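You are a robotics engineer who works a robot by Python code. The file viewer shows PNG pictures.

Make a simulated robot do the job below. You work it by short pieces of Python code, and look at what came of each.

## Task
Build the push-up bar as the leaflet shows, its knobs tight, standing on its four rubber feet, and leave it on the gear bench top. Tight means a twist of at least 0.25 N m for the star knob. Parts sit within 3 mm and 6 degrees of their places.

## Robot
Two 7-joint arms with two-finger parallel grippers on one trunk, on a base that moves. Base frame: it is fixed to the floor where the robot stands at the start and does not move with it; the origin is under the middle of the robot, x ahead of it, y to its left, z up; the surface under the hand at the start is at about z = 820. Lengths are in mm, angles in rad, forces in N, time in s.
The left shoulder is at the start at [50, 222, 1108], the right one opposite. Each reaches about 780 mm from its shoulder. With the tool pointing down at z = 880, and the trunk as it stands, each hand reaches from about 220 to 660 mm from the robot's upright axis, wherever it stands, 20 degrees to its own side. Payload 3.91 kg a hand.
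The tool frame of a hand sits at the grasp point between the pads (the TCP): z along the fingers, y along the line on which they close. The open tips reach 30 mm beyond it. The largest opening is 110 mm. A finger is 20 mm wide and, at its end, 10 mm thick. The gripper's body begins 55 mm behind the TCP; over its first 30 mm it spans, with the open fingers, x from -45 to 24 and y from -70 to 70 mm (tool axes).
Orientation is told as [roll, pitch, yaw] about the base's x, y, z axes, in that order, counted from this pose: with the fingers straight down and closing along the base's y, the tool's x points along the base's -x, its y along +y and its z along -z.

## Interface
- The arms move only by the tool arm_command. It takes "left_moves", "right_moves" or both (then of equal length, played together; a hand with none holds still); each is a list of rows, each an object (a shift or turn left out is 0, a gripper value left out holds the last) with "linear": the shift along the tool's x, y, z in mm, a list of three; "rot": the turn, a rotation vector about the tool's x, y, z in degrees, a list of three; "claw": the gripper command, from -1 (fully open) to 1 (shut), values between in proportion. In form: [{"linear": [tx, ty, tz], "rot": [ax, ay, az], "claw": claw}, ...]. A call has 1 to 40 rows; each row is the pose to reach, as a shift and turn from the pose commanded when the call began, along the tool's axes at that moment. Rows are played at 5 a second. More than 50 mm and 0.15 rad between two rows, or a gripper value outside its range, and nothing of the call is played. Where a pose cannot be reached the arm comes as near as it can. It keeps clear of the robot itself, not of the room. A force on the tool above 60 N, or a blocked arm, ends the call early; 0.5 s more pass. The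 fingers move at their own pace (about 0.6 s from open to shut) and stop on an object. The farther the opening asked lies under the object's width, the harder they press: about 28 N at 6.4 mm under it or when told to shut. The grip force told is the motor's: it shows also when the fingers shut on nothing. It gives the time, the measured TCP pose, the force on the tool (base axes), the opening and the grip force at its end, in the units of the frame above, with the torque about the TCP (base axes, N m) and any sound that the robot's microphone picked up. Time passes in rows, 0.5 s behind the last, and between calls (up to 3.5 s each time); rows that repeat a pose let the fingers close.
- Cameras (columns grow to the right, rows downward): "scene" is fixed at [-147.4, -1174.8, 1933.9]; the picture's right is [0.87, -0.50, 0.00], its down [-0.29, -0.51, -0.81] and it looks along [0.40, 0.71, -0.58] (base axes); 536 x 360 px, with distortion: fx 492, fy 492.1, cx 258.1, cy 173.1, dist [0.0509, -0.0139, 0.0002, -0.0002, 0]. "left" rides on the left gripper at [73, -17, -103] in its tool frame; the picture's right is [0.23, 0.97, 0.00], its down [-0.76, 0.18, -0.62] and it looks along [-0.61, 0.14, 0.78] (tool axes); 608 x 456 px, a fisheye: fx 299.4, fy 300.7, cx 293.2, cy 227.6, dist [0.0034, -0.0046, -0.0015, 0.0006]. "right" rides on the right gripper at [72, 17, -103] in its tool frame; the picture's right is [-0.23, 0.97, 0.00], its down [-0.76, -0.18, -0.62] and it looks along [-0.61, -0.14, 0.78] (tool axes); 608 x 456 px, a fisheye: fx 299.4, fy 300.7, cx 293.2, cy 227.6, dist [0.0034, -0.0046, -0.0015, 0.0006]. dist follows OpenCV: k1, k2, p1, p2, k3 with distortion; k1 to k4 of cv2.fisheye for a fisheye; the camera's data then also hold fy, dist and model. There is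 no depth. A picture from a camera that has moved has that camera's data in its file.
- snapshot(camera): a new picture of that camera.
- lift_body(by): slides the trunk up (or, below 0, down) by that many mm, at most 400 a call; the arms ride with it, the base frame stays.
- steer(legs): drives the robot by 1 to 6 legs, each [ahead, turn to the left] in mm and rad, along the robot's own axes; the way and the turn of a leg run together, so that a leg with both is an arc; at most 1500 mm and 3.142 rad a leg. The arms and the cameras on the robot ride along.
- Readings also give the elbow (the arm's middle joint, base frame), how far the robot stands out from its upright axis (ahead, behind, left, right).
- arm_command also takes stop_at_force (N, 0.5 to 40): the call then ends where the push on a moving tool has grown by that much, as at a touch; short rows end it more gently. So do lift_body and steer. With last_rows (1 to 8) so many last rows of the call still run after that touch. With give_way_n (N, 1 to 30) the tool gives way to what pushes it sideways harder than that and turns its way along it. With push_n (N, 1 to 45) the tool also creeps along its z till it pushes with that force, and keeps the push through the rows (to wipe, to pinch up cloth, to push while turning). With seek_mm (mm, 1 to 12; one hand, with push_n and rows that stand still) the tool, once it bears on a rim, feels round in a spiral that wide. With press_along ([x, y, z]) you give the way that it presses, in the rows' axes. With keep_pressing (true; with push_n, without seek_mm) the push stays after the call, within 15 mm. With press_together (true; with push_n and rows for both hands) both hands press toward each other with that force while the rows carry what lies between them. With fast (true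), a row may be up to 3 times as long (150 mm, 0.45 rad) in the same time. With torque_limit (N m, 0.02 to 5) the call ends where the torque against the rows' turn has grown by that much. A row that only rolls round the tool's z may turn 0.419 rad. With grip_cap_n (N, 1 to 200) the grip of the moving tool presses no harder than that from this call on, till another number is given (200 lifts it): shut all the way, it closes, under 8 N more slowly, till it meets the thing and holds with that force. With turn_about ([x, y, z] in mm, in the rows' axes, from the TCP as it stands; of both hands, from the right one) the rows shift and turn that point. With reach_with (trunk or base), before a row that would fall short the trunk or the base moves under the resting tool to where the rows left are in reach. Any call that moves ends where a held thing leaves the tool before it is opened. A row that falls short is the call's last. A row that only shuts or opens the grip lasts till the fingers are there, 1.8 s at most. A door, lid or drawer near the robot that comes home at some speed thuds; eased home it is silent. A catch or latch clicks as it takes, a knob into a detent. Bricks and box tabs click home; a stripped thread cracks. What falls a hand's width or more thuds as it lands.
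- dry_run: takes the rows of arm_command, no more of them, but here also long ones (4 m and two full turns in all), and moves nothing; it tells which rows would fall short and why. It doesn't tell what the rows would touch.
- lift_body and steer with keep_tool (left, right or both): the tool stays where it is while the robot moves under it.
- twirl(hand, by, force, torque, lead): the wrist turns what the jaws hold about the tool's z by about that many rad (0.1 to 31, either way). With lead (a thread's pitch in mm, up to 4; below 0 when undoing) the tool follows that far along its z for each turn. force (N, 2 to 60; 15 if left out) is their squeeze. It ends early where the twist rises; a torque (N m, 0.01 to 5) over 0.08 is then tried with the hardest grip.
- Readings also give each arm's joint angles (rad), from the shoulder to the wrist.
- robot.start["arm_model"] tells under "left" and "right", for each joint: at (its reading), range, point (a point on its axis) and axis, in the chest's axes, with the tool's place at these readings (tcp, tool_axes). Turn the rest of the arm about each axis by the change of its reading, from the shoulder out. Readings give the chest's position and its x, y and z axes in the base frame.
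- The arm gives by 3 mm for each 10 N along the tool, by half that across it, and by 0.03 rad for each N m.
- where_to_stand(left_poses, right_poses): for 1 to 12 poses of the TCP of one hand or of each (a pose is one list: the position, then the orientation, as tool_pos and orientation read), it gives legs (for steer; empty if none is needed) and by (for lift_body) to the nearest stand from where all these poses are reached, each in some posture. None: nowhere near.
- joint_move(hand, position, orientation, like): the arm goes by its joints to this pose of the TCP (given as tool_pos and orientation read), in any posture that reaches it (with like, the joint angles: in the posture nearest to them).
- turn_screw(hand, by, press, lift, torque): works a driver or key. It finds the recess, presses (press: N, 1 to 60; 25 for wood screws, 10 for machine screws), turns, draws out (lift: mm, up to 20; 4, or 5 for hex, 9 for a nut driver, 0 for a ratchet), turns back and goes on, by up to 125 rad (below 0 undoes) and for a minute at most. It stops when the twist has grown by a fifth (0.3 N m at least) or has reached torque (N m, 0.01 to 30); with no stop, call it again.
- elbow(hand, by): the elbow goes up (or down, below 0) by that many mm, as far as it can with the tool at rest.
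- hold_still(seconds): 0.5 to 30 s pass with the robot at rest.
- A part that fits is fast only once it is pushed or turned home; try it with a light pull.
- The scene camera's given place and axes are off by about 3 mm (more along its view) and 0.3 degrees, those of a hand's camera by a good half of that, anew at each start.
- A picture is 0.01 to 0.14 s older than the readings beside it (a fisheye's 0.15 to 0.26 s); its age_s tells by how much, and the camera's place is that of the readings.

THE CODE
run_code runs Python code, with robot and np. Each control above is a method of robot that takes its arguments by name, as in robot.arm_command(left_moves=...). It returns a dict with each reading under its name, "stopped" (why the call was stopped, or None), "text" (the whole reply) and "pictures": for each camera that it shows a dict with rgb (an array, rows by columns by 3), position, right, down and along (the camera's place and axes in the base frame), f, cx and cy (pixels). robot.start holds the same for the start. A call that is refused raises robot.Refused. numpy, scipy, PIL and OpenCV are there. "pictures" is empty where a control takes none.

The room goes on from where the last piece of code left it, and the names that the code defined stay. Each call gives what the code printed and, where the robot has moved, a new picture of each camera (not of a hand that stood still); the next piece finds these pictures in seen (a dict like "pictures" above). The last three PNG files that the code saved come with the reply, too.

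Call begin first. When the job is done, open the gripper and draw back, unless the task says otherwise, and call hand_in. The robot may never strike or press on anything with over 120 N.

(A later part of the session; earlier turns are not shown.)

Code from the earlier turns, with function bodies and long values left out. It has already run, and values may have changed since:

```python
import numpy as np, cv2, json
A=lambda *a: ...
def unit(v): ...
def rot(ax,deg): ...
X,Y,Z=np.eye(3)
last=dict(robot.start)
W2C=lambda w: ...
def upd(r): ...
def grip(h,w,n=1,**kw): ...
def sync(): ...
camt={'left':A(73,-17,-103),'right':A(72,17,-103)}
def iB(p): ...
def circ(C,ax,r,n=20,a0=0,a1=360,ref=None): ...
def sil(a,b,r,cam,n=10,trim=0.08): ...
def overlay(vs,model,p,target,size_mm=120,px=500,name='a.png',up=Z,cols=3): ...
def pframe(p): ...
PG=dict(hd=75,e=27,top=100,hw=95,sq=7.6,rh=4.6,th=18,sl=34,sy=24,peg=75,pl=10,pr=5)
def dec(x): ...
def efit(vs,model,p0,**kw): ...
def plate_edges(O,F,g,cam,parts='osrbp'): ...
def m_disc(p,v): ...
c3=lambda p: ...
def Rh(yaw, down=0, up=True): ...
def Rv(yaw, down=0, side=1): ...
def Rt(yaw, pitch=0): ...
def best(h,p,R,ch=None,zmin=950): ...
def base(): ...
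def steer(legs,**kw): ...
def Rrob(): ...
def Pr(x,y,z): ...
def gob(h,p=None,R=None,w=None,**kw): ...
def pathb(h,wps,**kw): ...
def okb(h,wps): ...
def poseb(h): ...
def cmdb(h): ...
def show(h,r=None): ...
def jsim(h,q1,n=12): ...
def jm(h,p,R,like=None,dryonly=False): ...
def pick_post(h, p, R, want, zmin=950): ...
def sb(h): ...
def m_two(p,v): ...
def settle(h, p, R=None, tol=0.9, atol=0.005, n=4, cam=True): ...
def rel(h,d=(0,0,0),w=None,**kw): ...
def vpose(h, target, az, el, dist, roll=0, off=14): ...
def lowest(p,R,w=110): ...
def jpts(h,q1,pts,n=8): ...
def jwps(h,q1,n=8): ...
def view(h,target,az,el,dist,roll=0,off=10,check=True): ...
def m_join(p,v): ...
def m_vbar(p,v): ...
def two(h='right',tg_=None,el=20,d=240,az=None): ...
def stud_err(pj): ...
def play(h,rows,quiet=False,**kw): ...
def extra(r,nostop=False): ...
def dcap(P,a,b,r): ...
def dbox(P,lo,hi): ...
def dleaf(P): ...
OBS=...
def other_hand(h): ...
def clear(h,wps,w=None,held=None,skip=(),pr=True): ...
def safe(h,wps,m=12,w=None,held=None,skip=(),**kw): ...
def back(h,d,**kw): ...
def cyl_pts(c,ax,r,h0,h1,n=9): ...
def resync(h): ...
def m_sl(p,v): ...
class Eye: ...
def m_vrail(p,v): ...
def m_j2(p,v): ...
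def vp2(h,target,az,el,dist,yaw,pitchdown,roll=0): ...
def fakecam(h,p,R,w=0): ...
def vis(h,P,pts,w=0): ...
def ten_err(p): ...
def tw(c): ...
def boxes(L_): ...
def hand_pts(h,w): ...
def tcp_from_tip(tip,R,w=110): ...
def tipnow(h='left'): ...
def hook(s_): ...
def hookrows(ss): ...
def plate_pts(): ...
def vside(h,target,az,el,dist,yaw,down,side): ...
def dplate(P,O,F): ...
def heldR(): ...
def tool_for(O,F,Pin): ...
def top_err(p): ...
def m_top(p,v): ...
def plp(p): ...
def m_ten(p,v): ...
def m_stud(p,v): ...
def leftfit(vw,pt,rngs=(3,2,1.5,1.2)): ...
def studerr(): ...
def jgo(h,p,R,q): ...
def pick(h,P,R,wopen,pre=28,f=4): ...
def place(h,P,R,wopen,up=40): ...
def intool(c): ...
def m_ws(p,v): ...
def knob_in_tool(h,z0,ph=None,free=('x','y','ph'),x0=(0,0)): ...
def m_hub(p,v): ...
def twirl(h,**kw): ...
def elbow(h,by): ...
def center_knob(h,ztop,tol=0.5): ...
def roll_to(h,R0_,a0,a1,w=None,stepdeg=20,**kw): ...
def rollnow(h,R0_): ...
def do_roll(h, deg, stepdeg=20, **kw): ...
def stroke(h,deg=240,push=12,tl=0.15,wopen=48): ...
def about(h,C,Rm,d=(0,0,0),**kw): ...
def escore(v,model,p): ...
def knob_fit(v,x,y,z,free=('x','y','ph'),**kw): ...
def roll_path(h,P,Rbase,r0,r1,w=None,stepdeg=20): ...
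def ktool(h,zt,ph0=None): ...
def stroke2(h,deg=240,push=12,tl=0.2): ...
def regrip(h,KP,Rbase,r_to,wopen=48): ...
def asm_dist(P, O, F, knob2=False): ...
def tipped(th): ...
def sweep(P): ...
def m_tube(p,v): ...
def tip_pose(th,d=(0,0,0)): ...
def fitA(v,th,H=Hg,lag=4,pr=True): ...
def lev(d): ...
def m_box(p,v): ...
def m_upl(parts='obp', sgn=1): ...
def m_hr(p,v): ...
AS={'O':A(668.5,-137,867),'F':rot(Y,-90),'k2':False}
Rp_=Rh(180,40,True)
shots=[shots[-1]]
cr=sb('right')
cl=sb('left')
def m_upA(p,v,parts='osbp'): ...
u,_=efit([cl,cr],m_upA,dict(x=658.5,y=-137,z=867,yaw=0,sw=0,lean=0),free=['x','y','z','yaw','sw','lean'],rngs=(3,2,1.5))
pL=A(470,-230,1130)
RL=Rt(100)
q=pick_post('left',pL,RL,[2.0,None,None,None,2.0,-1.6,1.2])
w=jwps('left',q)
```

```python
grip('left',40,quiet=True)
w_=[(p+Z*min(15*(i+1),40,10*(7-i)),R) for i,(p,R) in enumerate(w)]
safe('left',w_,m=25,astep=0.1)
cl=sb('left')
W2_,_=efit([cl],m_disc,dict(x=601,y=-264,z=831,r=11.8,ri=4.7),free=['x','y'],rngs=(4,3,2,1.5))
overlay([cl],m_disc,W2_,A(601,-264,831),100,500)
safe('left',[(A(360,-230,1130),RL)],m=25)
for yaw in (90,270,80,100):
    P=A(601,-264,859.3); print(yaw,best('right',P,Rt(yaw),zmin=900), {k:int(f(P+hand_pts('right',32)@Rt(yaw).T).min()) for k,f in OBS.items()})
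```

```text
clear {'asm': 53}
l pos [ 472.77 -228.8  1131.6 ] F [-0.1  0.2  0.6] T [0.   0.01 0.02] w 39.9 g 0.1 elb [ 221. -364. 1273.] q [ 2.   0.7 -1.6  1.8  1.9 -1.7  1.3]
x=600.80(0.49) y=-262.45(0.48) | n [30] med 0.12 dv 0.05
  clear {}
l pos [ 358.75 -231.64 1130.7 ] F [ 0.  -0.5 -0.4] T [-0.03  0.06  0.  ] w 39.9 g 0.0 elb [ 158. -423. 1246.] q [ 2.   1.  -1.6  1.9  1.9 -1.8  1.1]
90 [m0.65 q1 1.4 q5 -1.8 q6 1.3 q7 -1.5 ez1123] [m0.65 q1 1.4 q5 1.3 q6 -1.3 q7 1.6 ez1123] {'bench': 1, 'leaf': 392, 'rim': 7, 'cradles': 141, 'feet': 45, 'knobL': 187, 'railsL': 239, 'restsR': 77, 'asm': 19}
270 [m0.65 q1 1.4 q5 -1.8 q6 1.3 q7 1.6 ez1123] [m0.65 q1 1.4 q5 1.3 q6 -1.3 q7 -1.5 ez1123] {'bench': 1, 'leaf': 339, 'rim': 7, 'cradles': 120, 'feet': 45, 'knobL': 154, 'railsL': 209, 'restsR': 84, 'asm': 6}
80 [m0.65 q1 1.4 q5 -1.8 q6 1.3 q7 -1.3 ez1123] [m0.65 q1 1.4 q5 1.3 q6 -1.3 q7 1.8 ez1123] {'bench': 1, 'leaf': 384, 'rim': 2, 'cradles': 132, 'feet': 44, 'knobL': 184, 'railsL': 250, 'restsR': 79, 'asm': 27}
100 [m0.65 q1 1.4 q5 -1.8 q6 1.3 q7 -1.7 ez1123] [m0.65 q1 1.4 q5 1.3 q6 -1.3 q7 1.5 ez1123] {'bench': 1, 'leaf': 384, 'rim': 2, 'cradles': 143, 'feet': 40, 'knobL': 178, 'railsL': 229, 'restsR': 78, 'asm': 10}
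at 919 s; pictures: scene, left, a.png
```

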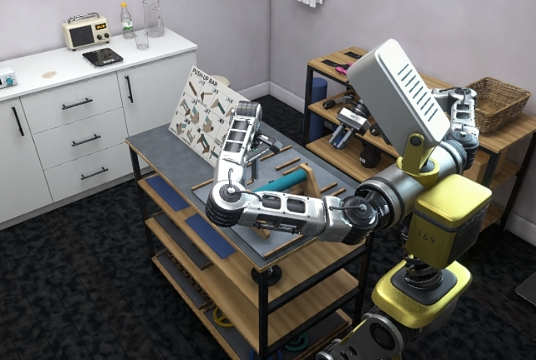

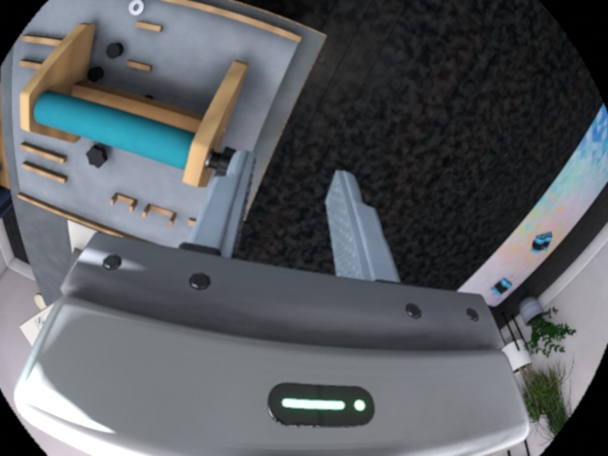

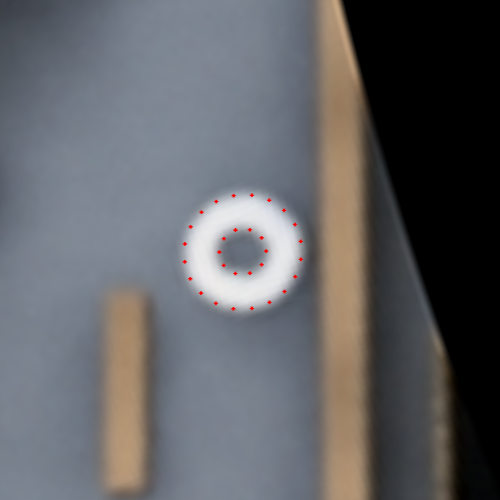

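```python
OBS['blocks']=boxes([((553,-247.5,828),(597,-238.5,836.5)),((553,-188.5,828),(597,-179.5,836.5))])
Pw=A(600.8,-263.0,859.3); Rw=Rt(90)
pa=A(620,-275,1020)
q=pick_post('right',pa,Rw,[1.6,None,None,None,-1.7,1.4,-1.5])
w=jwps('right',q)
w[-1]=(pa,Rw)
safe('right',w+[(A(600.8,-263,960),Rw,W2C(32)),(Pw+Z*28,Rw)],m=12,w=32,astep=0.1,step=18)
c=settle('right',Pw+Z*28,Rw,tol=1.0,n=2)
g=intool(c); zt=c['T'][0][2]-831
def m_wt(p,v): return [circ(A(p['x'],p['y'],p['z']),Z,p['r'],20),circ(A(p['x'],p['y'],p['z']),Z,p['ri'],10)]
wt,_=efit([g],m_wt,dict(x=0,y=0,z=zt,r=11.8,ri=4.7),free=['x','y','r','ri'],rngs=(5,3,2,1.5),shift=0)
overlay([g],m_wt,wt,A(0,0,zt),100,600,up=X)
```

```text
post [ 1.72  0.35 -1.61  1.96 -1.44  1.53 -1.46] m 0.48 elb [ 908. -264. 1219.]
  clear {'bench': 29, 'rim': 18, 'feet': 45, 'asm': 30, 'blocks': 21}
r pos [ 602.01 -264.04  888.2 ] F [-0.4 -0.7 -0.2] T [-0.02  0.    0.03] w 32.0 g 0.0 elb [ 868. -256. 1195.] q [ 1.7  0.2 -2.   1.8 -1.6  1.2 -1.5]
  settle right 2 err [0.89 0.07 1.08] mrad [-1.4  1.2  2.8]
x=-0.26(0.07) y=-0.37(0.07) r=11.87(0.06) ri=4.88(0.09) | n [30] med 0.12 dv 0.0
at 929 s; pictures: scene, right, a.png
```

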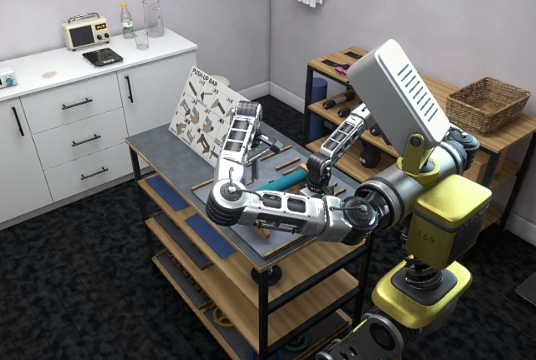

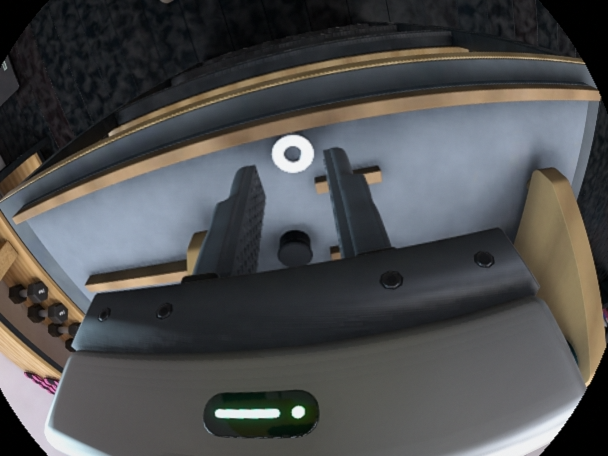

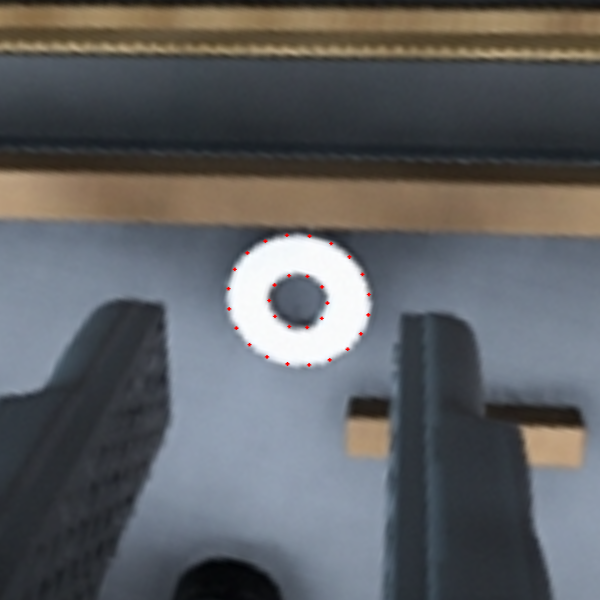

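```python
rel('right',(0,0,-22),step=4,stop_at_force=4)
r=rel('right',(0,0,-10),step=0.6,stop_at_force=2.5)
r=upd(robot.hold_still(seconds=0.6)); show('right')
c=sb('right'); g=intool(c); print(c['T'][0])
wt,_=efit([g],m_wt,dict(x=0,y=0,z=28,r=11.85,ri=4.85),free=['x','y','z'],rngs=(5,3,2,1.5),shift=0)
overlay([g],m_wt,wt,A(0,0,28),80,600,up=X)
```

```text
r pos [ 599.39 -261.68  864.2 ] F [ 0.3  0.6 -0.6] T [-0.   -0.01  0.01] w 32.0 g 0.0 elb [ 862. -256. 1181.] q [ 1.6  0.2 -2.   1.8 -1.6  1.1 -1.5]
  [stopped in row 11 (right hand): the force on the tool changed by as much as; 6.3 mm short]
r pos [ 600.5  -260.91  859.3 ] F [-0.7 -0.3 -0.2] T [-0.05  0.02  0.03] w 31.9 g 0.1 elb [ 861. -253. 1180.] q [ 1.6  0.2 -2.   1.8 -1.6  1.1 -1.5]
r pos [ 600.5  -260.91  859.3 ] F [ 0.3 -0.1  1.4] T [-0.04  0.02  0.  ] w 31.9 g 0.1 elb [ 861. -253. 1180.] q [ 1.6  0.2 -2.   1.8 -1.6  1.1 -1.5]
[ 601.29 -260.48  859.55]
x=0.97(0.29) y=-0.68(0.09) z=29.30(0.53) | n [30] med 0.12 dv 0.0
at 934 s; pictures: scene, right, a.png
```

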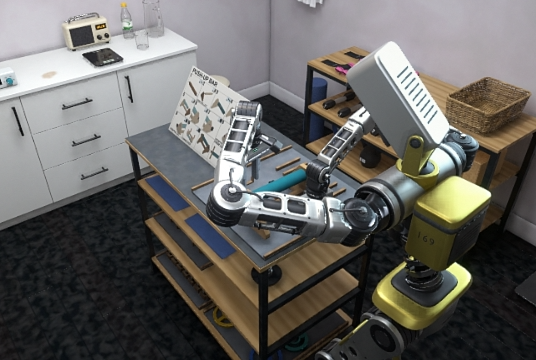

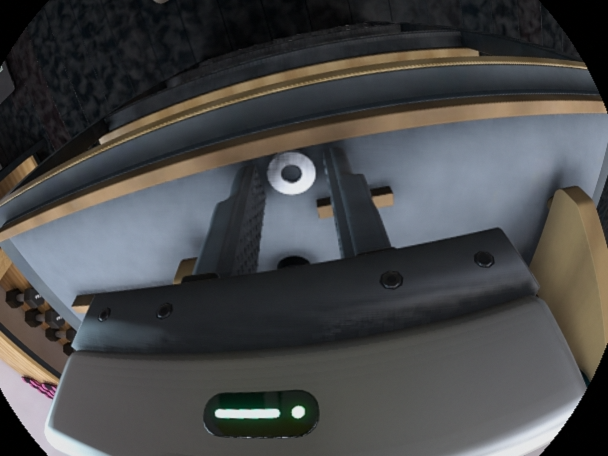

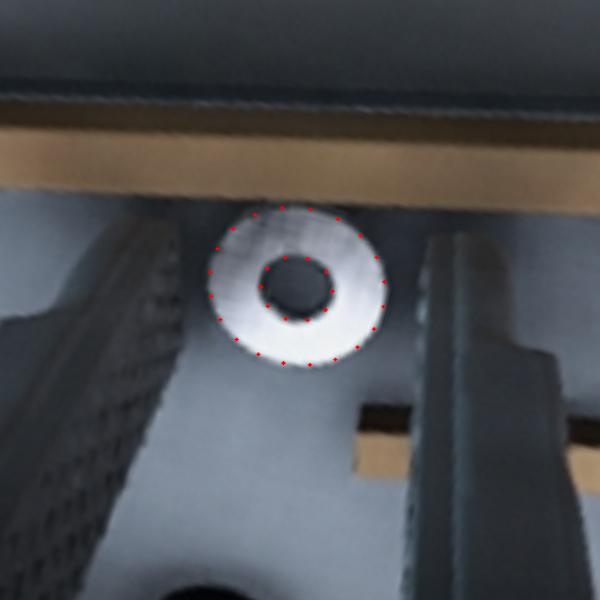

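```python
grip('right',0,2)
r=upd(robot.hold_still(seconds=0.5)); show('right')
rel('right',(0,0,30),step=4)
c=sb('right'); g=intool(c)
def m_wt2(p,v):
    O,F=pframe(p); return [circ(O,F[:,2],p['r'],20),circ(O,F[:,2],p['ri'],10)]
wt,_=efit([g],m_wt2,dict(x=1,y=0,z=28.5,r=11.85,ri=4.85,tx=0,ty=0),free=['x','y','z','ty'],rngs=(4,3,2,1.5),shift=0)
wt0,_=efit([g],m_wt2,dict(x=1,y=0,z=28.3,r=11.85,ri=4.85,tx=0,ty=0),free=['x','y'],rngs=(4,3,2,1.5),shift=0)
overlay([g],m_wt2,wt0,A(0,0,28),80,600,up=X)
```

```text
r pos [ 600.38 -261.    859.3 ] F [-0.4 -0.5  1.2] T [-0.02  0.    0.01] w 22.5 g 27.7 elb [ 861. -253. 1180.] q [ 1.6  0.2 -2.   1.8 -1.6  1.1 -1.5]
r pos [ 600.5  -260.91  859.3 ] F [-0.1  0.5 -0.1] T [-0.02 -0.05  0.02] w 22.5 g 27.9 elb [ 861. -253. 1180.] q [ 1.6  0.2 -2.   1.8 -1.6  1.1 -1.5]
r pos [ 599.21 -263.07  888.5 ] F [-0.4 -0.5 -0.3] T [-0.02  0.01  0.  ] w 22.5 g 28.1 elb [ 863. -258. 1196.] q [ 1.7  0.2 -2.   1.8 -1.6  1.2 -1.5]
x=2.39(1.18) y=0.17(0.30) z=26.30(2.31) ty=3.06(2.21) | n [21] med 0.23 dv 0.0
x=1.39(0.07) y=-0.07(0.10) | n [21] med 0.26 dv 0.0
at 938 s; pictures: scene, right, a.png
```

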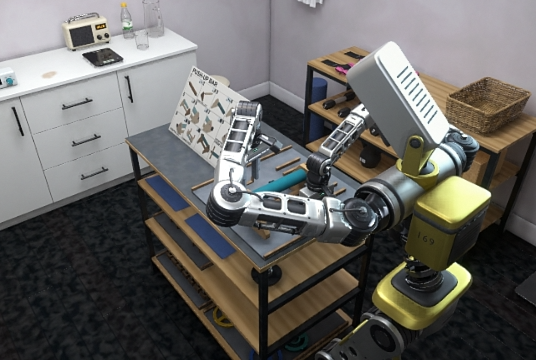

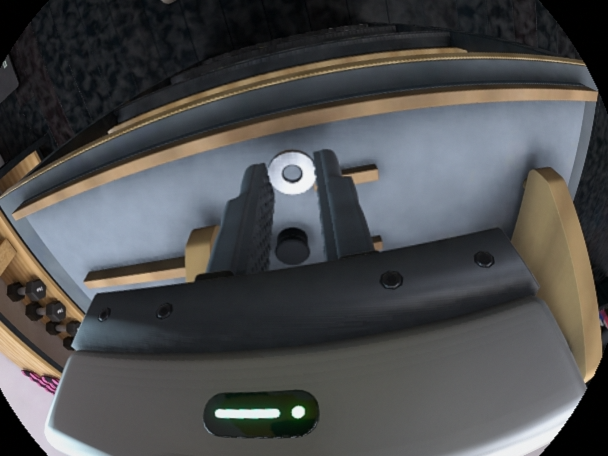

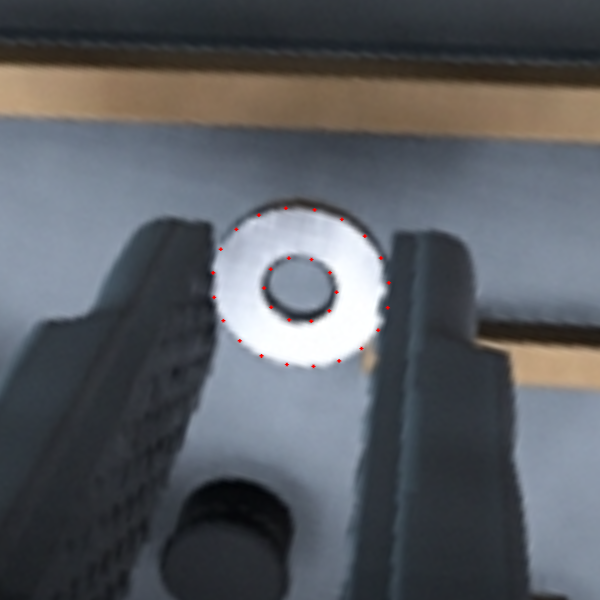

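```python
Rk2=Rv(180,0,1); ST=A(675.8+12.6,-136.5,942.6)   # stud tip
Pw2=ST+X*(30+22)
Rm=rot(Y,45)@Rw
print(np.round(rot(Y,90)@Rw-Rk2,3).any())
wps=[(A(600,-266,1020),Rw),(A(700,-240,1040),rot(Y,25)@Rw),(A(780,-170,1000),rot(Y,60)@Rw),(A(775,-136.5,945),Rk2),(Pw2,Rk2)]
safe('right',wps,m=12,astep=0.1,step=20)
Re=Rh(0,70,True); pe=A(692,-136.5,1150)-Re@camt['left']
print(pe,best('left',pe,Re))
p,R=cmdb('left')
wps=[(A(450,-180,1100),Rt(140)),(A(560,-150,1070),Rt(180)),(pe,Re)]
print(np.round(Rt(180)-Rh(0,90,True),3).any(), clear('left',wps), okb('left',wps))
```

```text
False
  clear {'bench': 43, 'rim': 31, 'feet': 51, 'restsR': 29, 'asm': 25, 'blocks': 35}
r pos [ 741.31 -137.93  941.6 ] F [-0.5 -0.1 -0.2] T [ 0.03 -0.01 -0.01] w 22.5 g 28.4 elb [ 939. -425.  918.] q [ 0.4  0.4 -0.1  1.3 -1.2  1.5 -3. ]
[ 658.63 -153.5  1028.24] [m0.60 q1 1.6 q5 -1.4 q6 1.3 q7 -0.5 ez1193] [m0.50 q1 2.0 q5 2.3 q6 -1.0 q7 2.5 ez1284]
  clear {'asm': 29, 'other': 45}
False 29.224135459322184 True
at 944 s; pictures: scene, right
```

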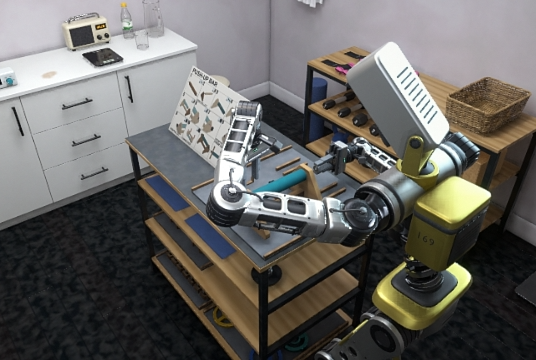

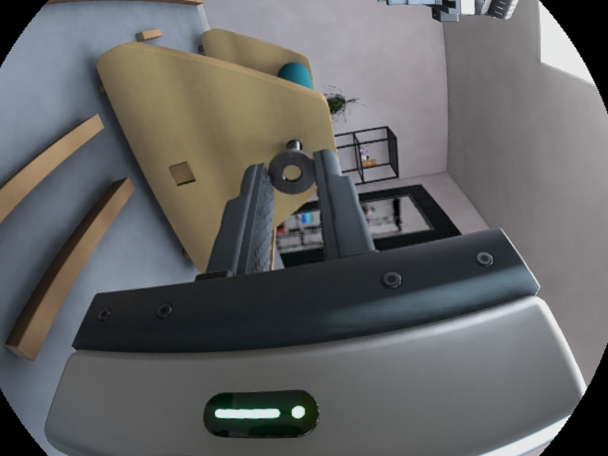

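```python
rel('right',(10,0,0),quiet=True)
Pq=cmdb('right')[0].copy()
w_=[(Pq,Rk2@rot(Z,a)) for a in (45,90,135,180)]
print(clear('right',w_),okb('right',w_))
pathb('right',w_[:2],astep=0.14); pathb('right',w_[2:],astep=0.14)
Rk2=Rv(180,0,-1); print(np.abs(cmdb('right')[1]-Rk2).max())
safe('left',wps,m=15,astep=0.1)
cl=sb('left'); cr=sb('right')
overlay([cl,cr],None,None,ST+X*10,130,600)
```

```text
clear {'bench': 31, 'restsR': 16, 'asm': 34}
16.187974302500294 True
r pos [ 749.06 -135.71  942.3 ] F [-0.4 -0.1  0.3] T [ 0.02 -0.07  0.02] w 22.2 g 28.1 elb [ 972. -423.  937.] q [ 0.4  0.5 -0.2  1.3 -1.   1.4 -1.5]
r pos [ 751.85 -136.77  943.1 ] F [-0.6  0.7 -0.1] T [-0.02  0.   -0.03] w 22.2 g 28.4 elb [1003. -419.  962.] q [ 0.5  0.6 -0.4  1.3 -0.8  1.3 -0. ]
2.220446049250313e-16
  clear {'asm': 29, 'other': 52}
l pos [ 656.78 -153.67 1025.6 ] F [-0.1  0.1  0.5] T [0.   0.01 0.02] w 39.9 g 0.1 elb [ 341. -293. 1210.] q [ 1.7  0.2 -1.7  1.4  1.9 -1.2  2.7]
at 955 s; pictures: scene, right, left, a.png
```

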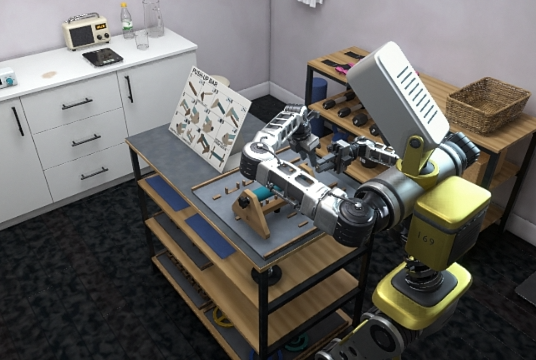

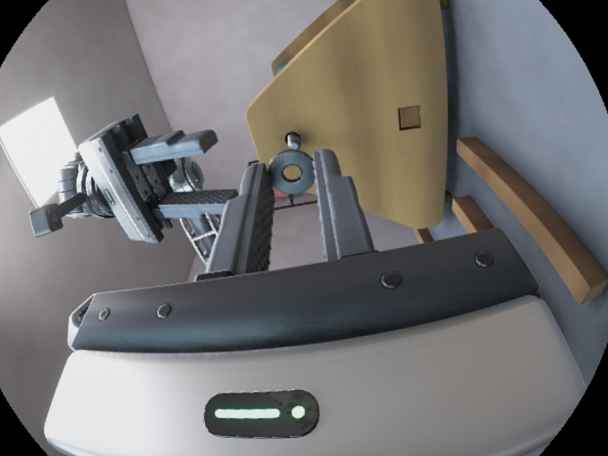

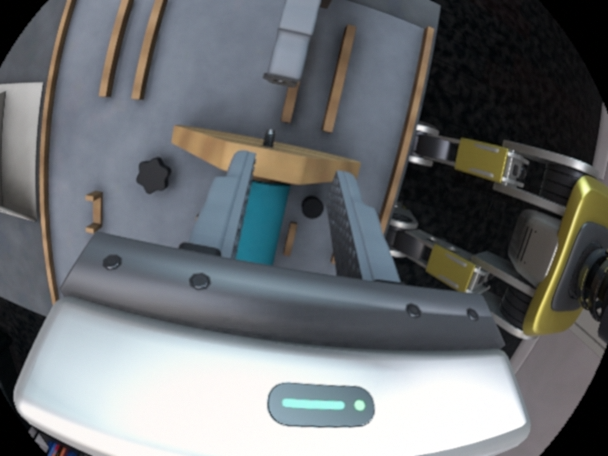

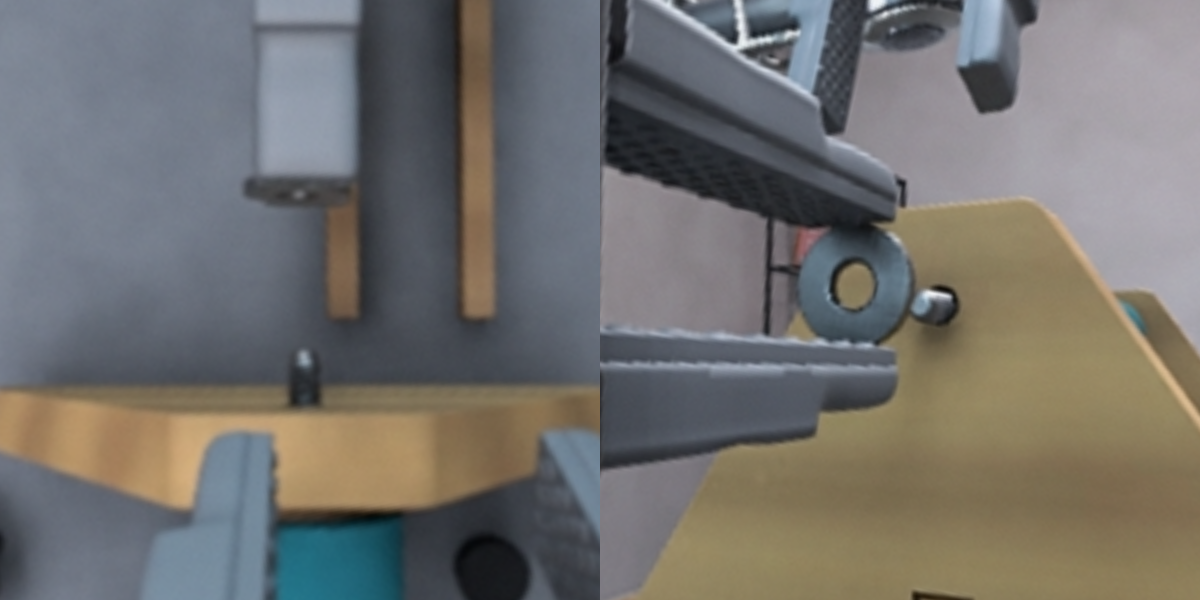

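```python
def m_hstud(p,v):
    T_=A(p['x'],p['y'],p['z']); c=v['position']; ax=p['ax']   # ax: outward
    E=sil(T_-ax*4,T_-ax*p.get('L',10),p.get('r',3.7),c,6,0.05)
    if abs(unit(c-T_)@ax)>0.5: E.append(circ(T_,ax,p.get('rt',2.5),10))
    else: E.append(circ(T_,ax,p.get('rt',2.5),3,150,210,ref=c-T_) if dec((c-T_)@ax<0) is False else circ(T_,ax,p.get('rt',2.5),3,-30,30,ref=c-T_))
    return E
def m_hwash(p,v):
    O=A(p['x'],p['y'],p['z']); c=v['position']
    return sil(O+X*0.3,O+X*1.7,11.8,c,3,0.05)+[circ(O,X,11.8,8,110,250,ref=c-O)]
def meas(show_=True):
    cl=sb('left'); cr=sb('right'); g=intool(cr); Pt,Rtl=cr['T']
    s,_=efit([cl],m_hstud,dict(x=ST[0],y=ST[1],z=ST[2],ax=X),free=['x','y'],rngs=(3,2,1.5),shift=0)
    Wp=Pt+Rtl@A(1.4,0,30.3)
    w,_=efit([cl],m_hwash,dict(x=Wp[0],y=Wp[1],z=ST[2]),free=['x','y'],rngs=(3,2,1.5),shift=0)
    gap=w['x']-s['x']; e0=Rtl.T@(ST-Pt)
    t,_=efit([g],m_hstud,dict(x=1.4+s['y']-w['y'],y=e0[1],z=30.3+gap,ax=-Z),free=['x','y'],rngs=(3,2,1.5),shift=0)
    print('gap %.1f  db(left) %.2f  db(own) %.2f  dz(own) %.2f'%(gap,s['y']-w['y'],t['x']-1.4,-t['y']))
    if show_:
        overlay([cl],lambda p,v:m_hstud(s,v)+m_hwash(w,v),None,ST+X*5,70,600,name='a.png')
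        overlay([g],m_hstud,t,A(0,0,35),60,600,up=-Y,name='b.png')
    return gap,s['y']-w['y'],t['x']-1.4,-t['y']
rel('right',(-18,-0.5,0),step=4,stop_at_force=3)
m=meas()
```

```text
r pos [ 731.7  -136.58  942.8 ] F [-1.   0.6  0.1] T [0.   0.   0.01] w 22.2 g 27.9 elb [1000. -413.  955.] q [ 0.5  0.6 -0.5  1.4 -0.9  1.3  0. ]
x=687.38(0.17) y=-137.48(0.11) | n [15] med 0.34 dv 0.0
x=702.65(0.11) y=-135.76(0.15) | n [13] med 0.17 dv 0.0
x=0.04(0.16) y=1.35(0.14) | n [8] med 0.28 dv 0.0
gap 15.3  db(left) -1.72  db(own) -1.36  dz(own) -1.35
at 958 s; pictures: scene, right, a.png, b.png
```

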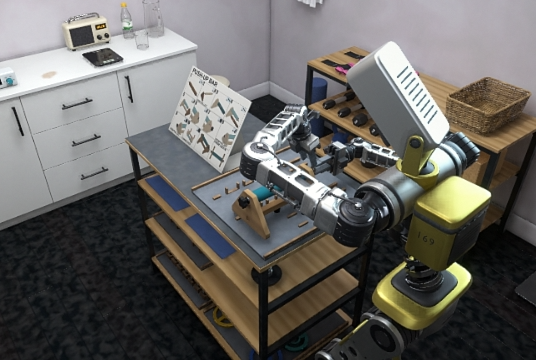

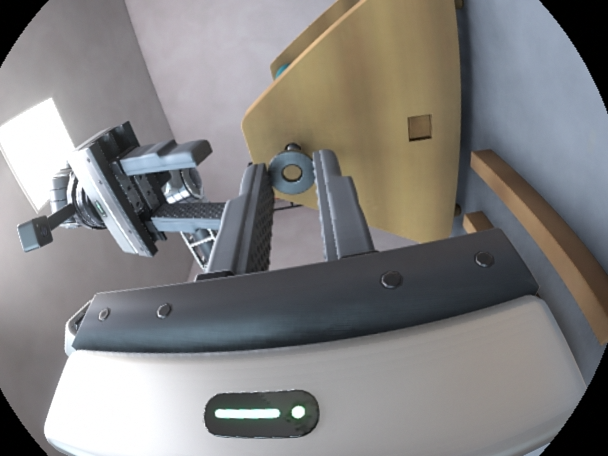

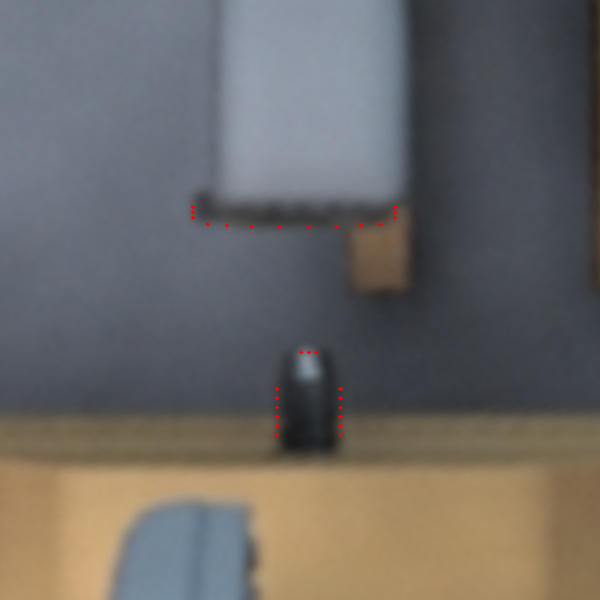

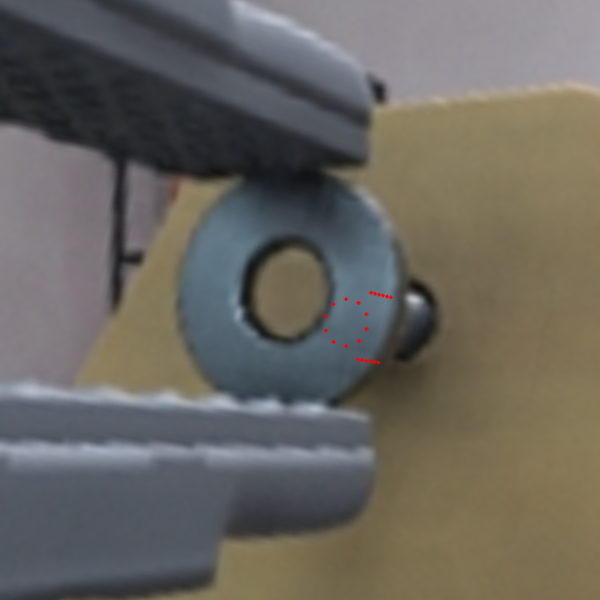

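```python
def fitplateA(v,u0,free=('x','y','z','sw')):
    u,_=efit([v],m_upA,dict(u0),free=list(free),rngs=(3,2,1.5),shift=0,verbose=False); return u
u0=dict(x=657.6,y=-136.5,z=866.3,yaw=0,sw=0,lean=0.8)
uA,_=efit([cr],m_upA,dict(u0),free=['x','y','z','sw','yaw','lean'],rngs=(3,2,1.5),shift=0)
def FA(p): return A(p['x'],p['y'],p['z']),rot(Z,p.get('yaw',0))@rot(X,p.get('sw',0))@rot(Y,-90+p.get('lean',0))
O,F=FA(uA); Tp=O+F@A(76.3,0,-17.4-12.6); print(Tp)
s,_=efit([cr],m_hstud,dict(x=Tp[0],y=Tp[1],z=Tp[2],ax=X),free=['y','z'],rngs=(2,1.5,1.2),shift=0)
offS=F.T@(A(s['x'],s['y'],s['z'])-O); print(offS)
overlay([cr],lambda p,v:m_upA(uA,v)+m_hstud(s,v),None,A(675,-137,900),220,700,name='a.png')
overlay([cr],m_hstud,s,Tp,40,500,name='b.png')
```

```text
x=656.38(0.19) y=-136.44(0.08) z=866.82(0.09) sw=-0.25(0.11) yaw=0.21(0.20) lean=0.69(0.36) | n [73] med 0.32 dv 0.0
[ 687.31 -136.    942.75]
y=-136.04(0.16) z=942.52(0.09) | n [20] med 0.38 dv 0.0
[ 76.07  -0.03 -30.  ]
at 958 s; pictures: a.png, b.png
```

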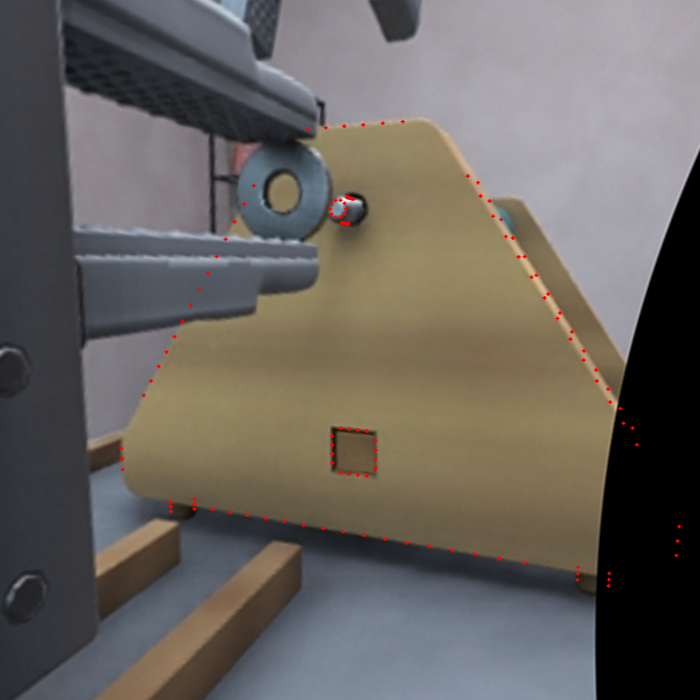

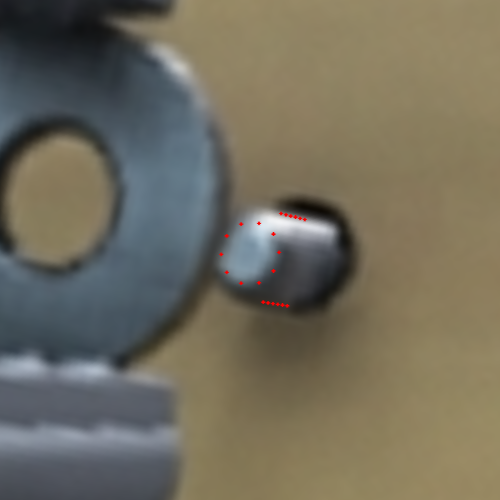

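```python
def stud_own(c,tipz=30.3,xy=(1.4,0)):
    u=fitplateA(c,uA); O,F=FA(u); Sp=O+F@offS; Pt,Rtl=c['T']
    return Sp-(Pt+Rtl@A(xy[0],xy[1],tipz)),u
def meas(show_=True):
    cl=sb('left'); cr=sb('right'); Pt,Rtl=cr['T']
    s,_=efit([cl],m_hstud,dict(x=687.4,y=-137.5,z=ST[2],ax=X),free=['x','y'],rngs=(3,2,1.5),shift=0,verbose=False)
    Wp=Pt+Rtl@A(1.4,0,30.3)
    w,_=efit([cl],m_hwash,dict(x=Wp[0],y=Wp[1]-0.8,z=ST[2]),free=['x','y'],rngs=(3,2,1.5),shift=0,verbose=False)
    e,u=stud_own(cr)
    print('left: gap %.1f db %.2f | own'%(w['x']-s['x'],s['y']-w['y']),e)
    if show_:
        overlay([cl],lambda p,v:m_hstud(s,v)+m_hwash(w,v),None,ST+X*5,70,600,name='a.png')
        overlay([cr],None,None,ST,60,600,name='b.png')
    return A(-(w['x']-s['x']),(s['y']-w['y']+e[1])/2,e[2])
e=meas(False)
rel('right',(e[0]+7,e[1]*0.8,e[2]*0.8),step=2,stop_at_force=3)
e=meas(False)
rel('right',(e[0]+3,e[1]*0.7,e[2]*0.7),step=1.5,stop_at_force=3)
e=meas()
```

```text
left: gap 15.4 db -1.49 | own [-15.66  -0.57  -0.78]
r pos [ 724.33 -139.75  941.5 ] F [-0.3  0.2  0.7] T [-0.02 -0.01 -0.01] w 22.2 g 28.2 elb [ 997. -413.  954.] q [ 0.5  0.6 -0.5  1.4 -0.9  1.2  0. ]
left: gap 9.0 db 0.56 | own [-7.51  1.27 -0.11]
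r pos [ 717.87 -136.7   942.3 ] F [ 0.9 -0.1  0. ] T [-0.01 -0.01  0.  ] w 22.2 g 28.3 elb [ 990. -413.  956.] q [ 0.5  0.6 -0.5  1.4 -0.9  1.2  0. ]
left: gap 0.1 db -1.42 | own [-1.11 -0.64  0.05]
at 963 s; pictures: scene, right, a.png, b.png
```

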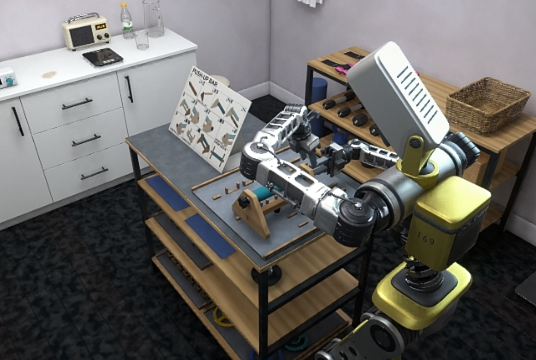

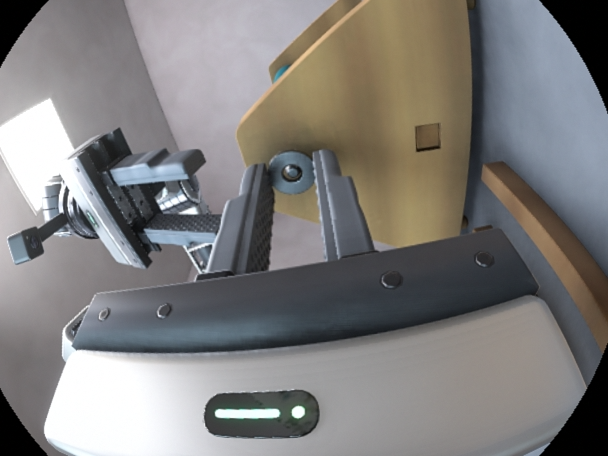

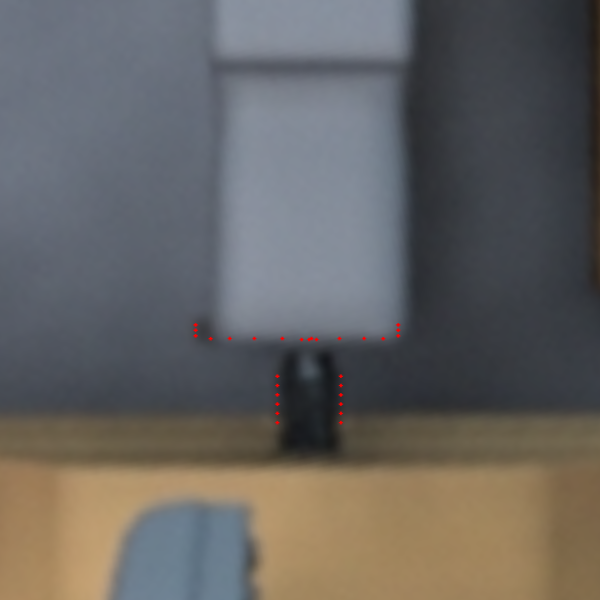

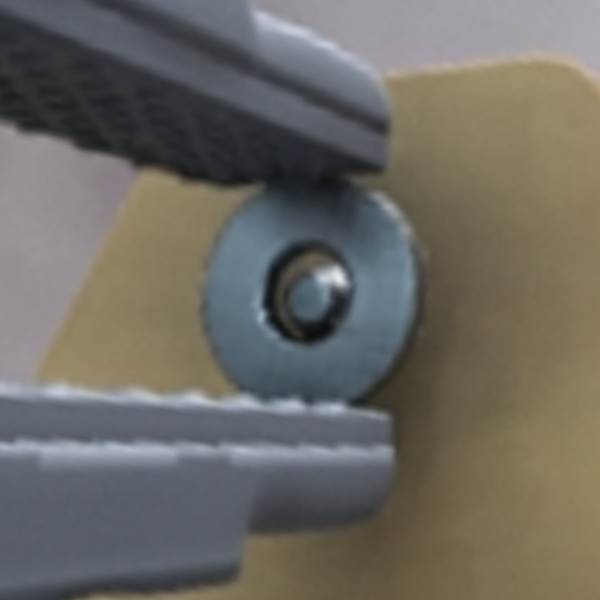

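```python
rel('right',(-3,-0.7,0),step=0.7,stop_at_force=3)
c1=sb('right'); print(stud_own(c1)[0])
r=rel('right',(-6,0,0),step=0.7,stop_at_force=3)
c2=sb('right'); print(stud_own(c2)[0])
overlay([c1,c2],None,None,ST,60,600,name='b.png')
```

```text
r pos [ 715.42 -137.69  941.6 ] F [ 0.1 -0.3  0.2] T [-0.   -0.03 -0.02] w 22.2 g 28.2 elb [ 990. -412.  952.] q [ 0.5  0.6 -0.5  1.4 -0.9  1.2  0. ]
[2.08 0.51 0.21]
r pos [ 709.68 -138.46  942.4 ] F [ 0.3 -0.3 -0.2] T [ 0.01  0.01 -0.02] w 22.2 g 28.0 elb [ 990. -417.  953.] q [ 0.5  0.6 -0.5  1.4 -0.9  1.2  0. ]
[8.01 0.75 0.33]
at 968 s; pictures: scene, right, b.png
```

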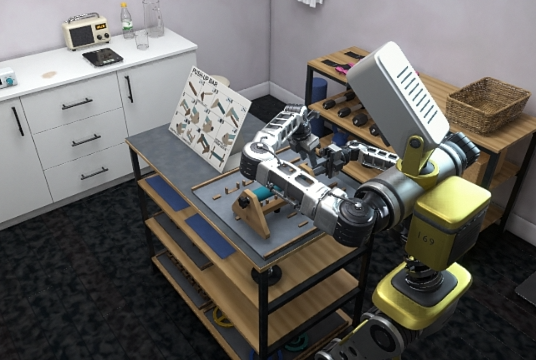

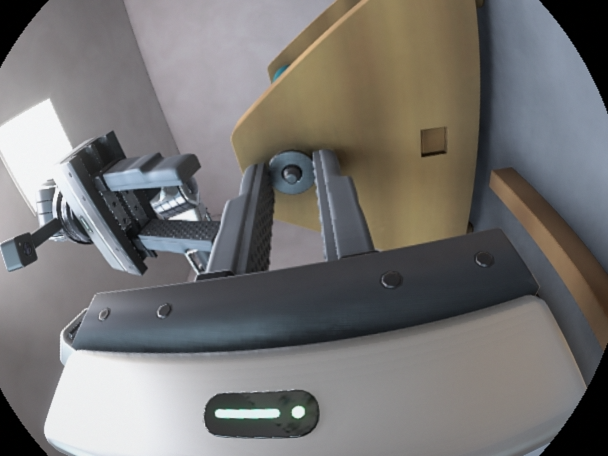

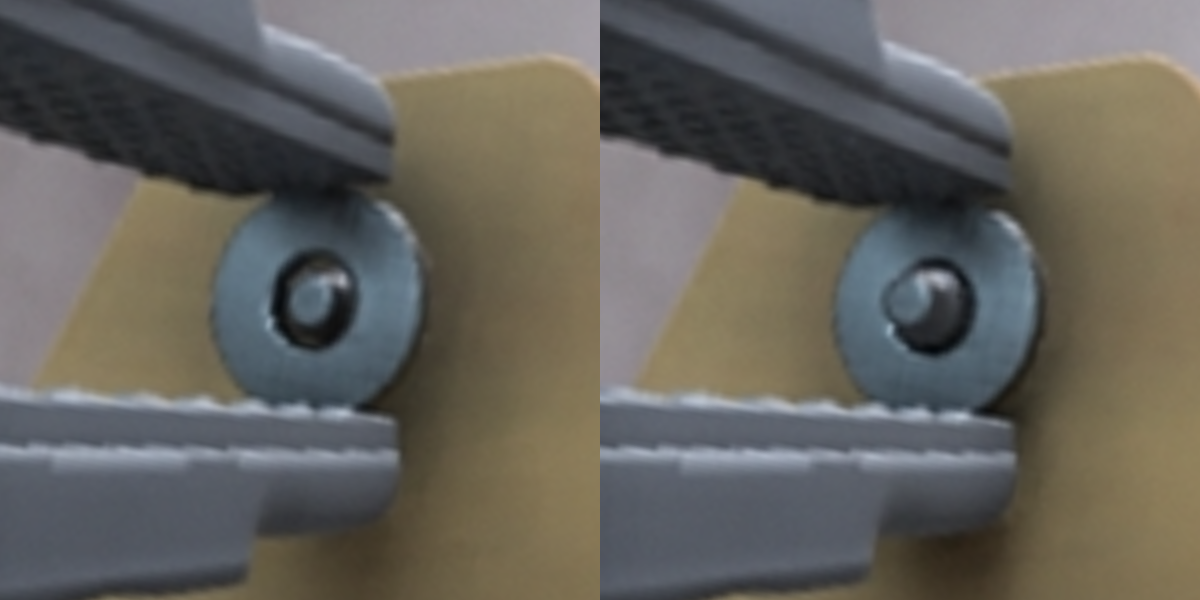

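```python
r=rel('right',(-4.2,0.3,0),step=0.5,stop_at_force=2.5)
c1=sb('right'); e=stud_own(c1)[0]; print(e)
if e[0]<12.0 and not r['stopped']:
    r=rel('right',(-(12.6-e[0]),0,0),step=0.4,stop_at_force=2.5); c1=sb('right'); print(stud_own(c1)[0])
grip('right',27,quiet=True); grip('right',40,quiet=True)
rel('right',(35,0,0),step=3)
c2=sb('right'); cl=sb('left')
overlay([c1,c2,cl],None,None,ST-X*8,60,500,name='b.png')
```

```text
r pos [ 705.2  -137.98  941.5 ] F [ 2.1 -0.5  0. ] T [-0.    0.06  0.03] w 21.2 g 28.2 elb [ 986. -412.  954.] q [ 0.5  0.6 -0.5  1.4 -0.9  1.2  0. ]
[11.82  0.7   0.6 ]
r pos [ 704.81 -137.92  941.5 ] F [2.  0.1 0. ] T [-0.01  0.06  0.  ] w 21.2 g 27.2 elb [ 986. -412.  954.] q [ 0.5  0.6 -0.5  1.4 -0.9  1.2  0. ]
[11.99  0.77  0.54]
r pos [ 739.52 -137.69  941.7 ] F [-0.4 -0.3 -0.4] T [ 0.01 -0.01 -0.03] w 40.3 g 0.0 elb [ 998. -420.  953.] q [ 0.4  0.6 -0.4  1.4 -0.9  1.3  0. ]
at 977 s; pictures: scene, right, b.png
```

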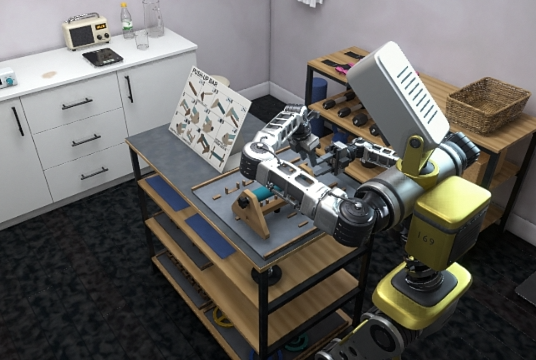

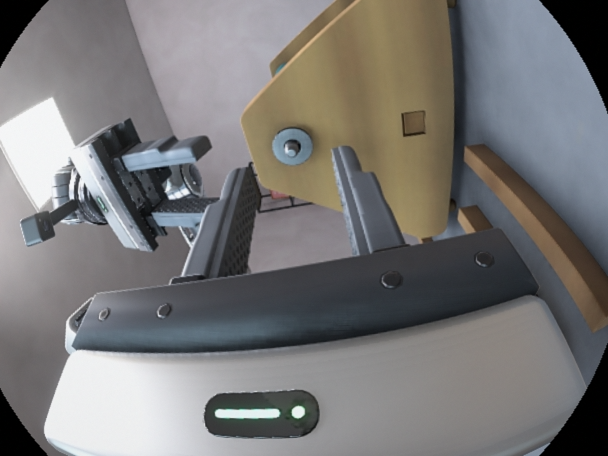

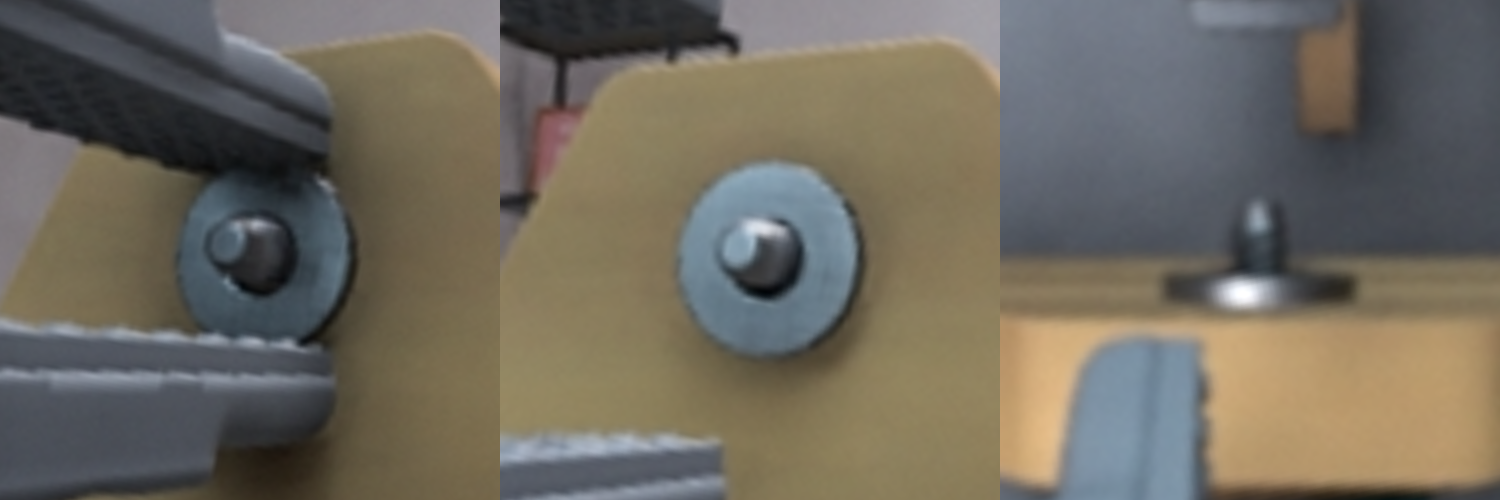

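```python
AS['O']=A(657,-136.5,866.6)
OBS['washer']=lambda P:dbox(P,(674,-149,930),(688,-124,955))
safe('left',[(A(560,-170,1080),Rt(170)),(A(440,-220,1130),Rt(130))],m=20,astep=0.1)
Rk2=Rv(180,0,-1)
safe('right',[(A(790,-136,950),Rk2),(A(830,-136,1040),rot(Y,-25)@Rk2),(A(820,-130,1110),rot(Y,-50)@Rk2)],m=15,astep=0.1)
r=upd(robot.lift_body(by=-60)); sync(); extra(r)
r=steer([[0,np.radians(7)]])
show('left'); show('right'); print(last['chest position'] if 'chest position' in last else '')
for yaw in (-6,54,114,174,234,294):
    P=A(619.5,-22.1,868); print(yaw,best('right',P,Rt(yaw),zmin=900), {k:int(f(P+hand_pts('right',50)@Rt(yaw).T).min()) for k,f in OBS.items() if k in('asm','cradles','leaf','feet')})
```

```text
clear {'asm': 35, 'washer': 53, 'other': 49}
l pos [ 438.54 -219.81 1129.9 ] F [-0.4  0.5 -0.3] T [ 0.03 -0.    0.01] w 39.9 g 0.1 elb [ 204. -380. 1266.] q [ 2.   0.7 -1.6  1.8  1.9 -1.7  1.7]
  clear {'bench': 45, 'restsR': 30, 'asm': 37, 'washer': 31}
r pos [ 820.22 -129.72 1109.9 ] F [-0.1  0.   0.4] T [-0.04  0.01  0.  ] w 40.3 g 0.1 elb [1053. -352. 1110.] q [ 1.2  0.9 -0.7  1.6 -1.3  1.7  0.8]
base [ 625.1 -617.5  100.7] out [569.0, 293.0, 466.0, 517.0] None
l pos [ 392.21 -246.57 1070.  ] F [ 0.4 -0.2  0.1] T [-0.   -0.01  0.02] w 39.9 g 0.0 elb [ 179. -434. 1207.] q [ 2.   0.7 -1.6  1.8  1.9 -1.7  1.7]
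r pos [ 760.64 -110.19 1050.2 ] F [-0.3 -0.1  0.1] T [-0.02  0.02  0.03] w 40.3 g 0.0 elb [1019. -303. 1047.] q [ 1.2  0.9 -0.7  1.6 -1.3  1.7  0.8]
[701.2, -532.1, 1112.5]
-6 [m0.59 q1 1.5 q5 -1.5 q6 1.4 q7 -0.6 ez1101] [m0.53 q1 1.7 q5 1.9 q6 -1.3 q7 2.5 ez1128] [m0.15 q1 1.1 q5 0.4 q6 -1.9 q7 2.3 ez994] {'leaf': 125, 'cradles': 28, 'feet': 33, 'asm': 0}
54 [m0.59 q1 1.5 q5 -1.5 q6 1.4 q7 -1.7 ez1101] [m0.59 q1 1.5 q5 1.7 q6 -1.4 q7 1.5 ez1101] [m0.12 q1 1.1 q5 -0.2 q6 -1.9 q7 0.9 ez988] {'leaf': 120, 'cradles': 42, 'feet': 43, 'asm': 0}
114 [m0.59 q1 1.5 q5 1.7 q6 -1.4 q7 0.4 ez1101] [m0.27 q1 1.5 q5 -1.6 q6 1.5 q7 -2.7 ez1087] [m0.12 q1 1.1 q5 -0.2 q6 -1.9 q7 -0.1 ez988] {'leaf': 132, 'cradles': 31, 'feet': 46, 'asm': -5}
174 [m0.59 q1 1.5 q5 1.7 q6 -1.4 q7 -0.6 ez1101] [m0.53 q1 1.7 q5 -1.2 q6 1.3 q7 2.5 ez1128] [m0.15 q1 1.1 q5 -2.7 q6 1.9 q7 2.3 ez994] {'leaf': 123, 'cradles': 28, 'feet': 33, 'asm': 20}
234 [m0.59 q1 1.5 q5 -1.5 q6 1.4 q7 1.5 ez1101] [m0.59 q1 1.5 q5 1.7 q6 -1.4 q7 -1.7 ez1101] [m0.12 q1 1.1 q5 -0.2 q6 -1.9 q7 -2.2 ez988] {'leaf': 122, 'cradles': 42, 'feet': 43, 'asm': -2}
294 [m0.59 q1 1.5 q5 -1.5 q6 1.4 q7 0.4 ez1101] [m0.27 q1 1.5 q5 1.6 q6 -1.5 q7 -2.7 ez1087] [m0.07 q1 1.1 q5 2.8 q6 1.9 q7 -0.2 ez992] {'leaf': 91, 'cradles': 31, 'feet': 46, 'asm': 23}
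at 985 s; pictures: scene, right, left
```

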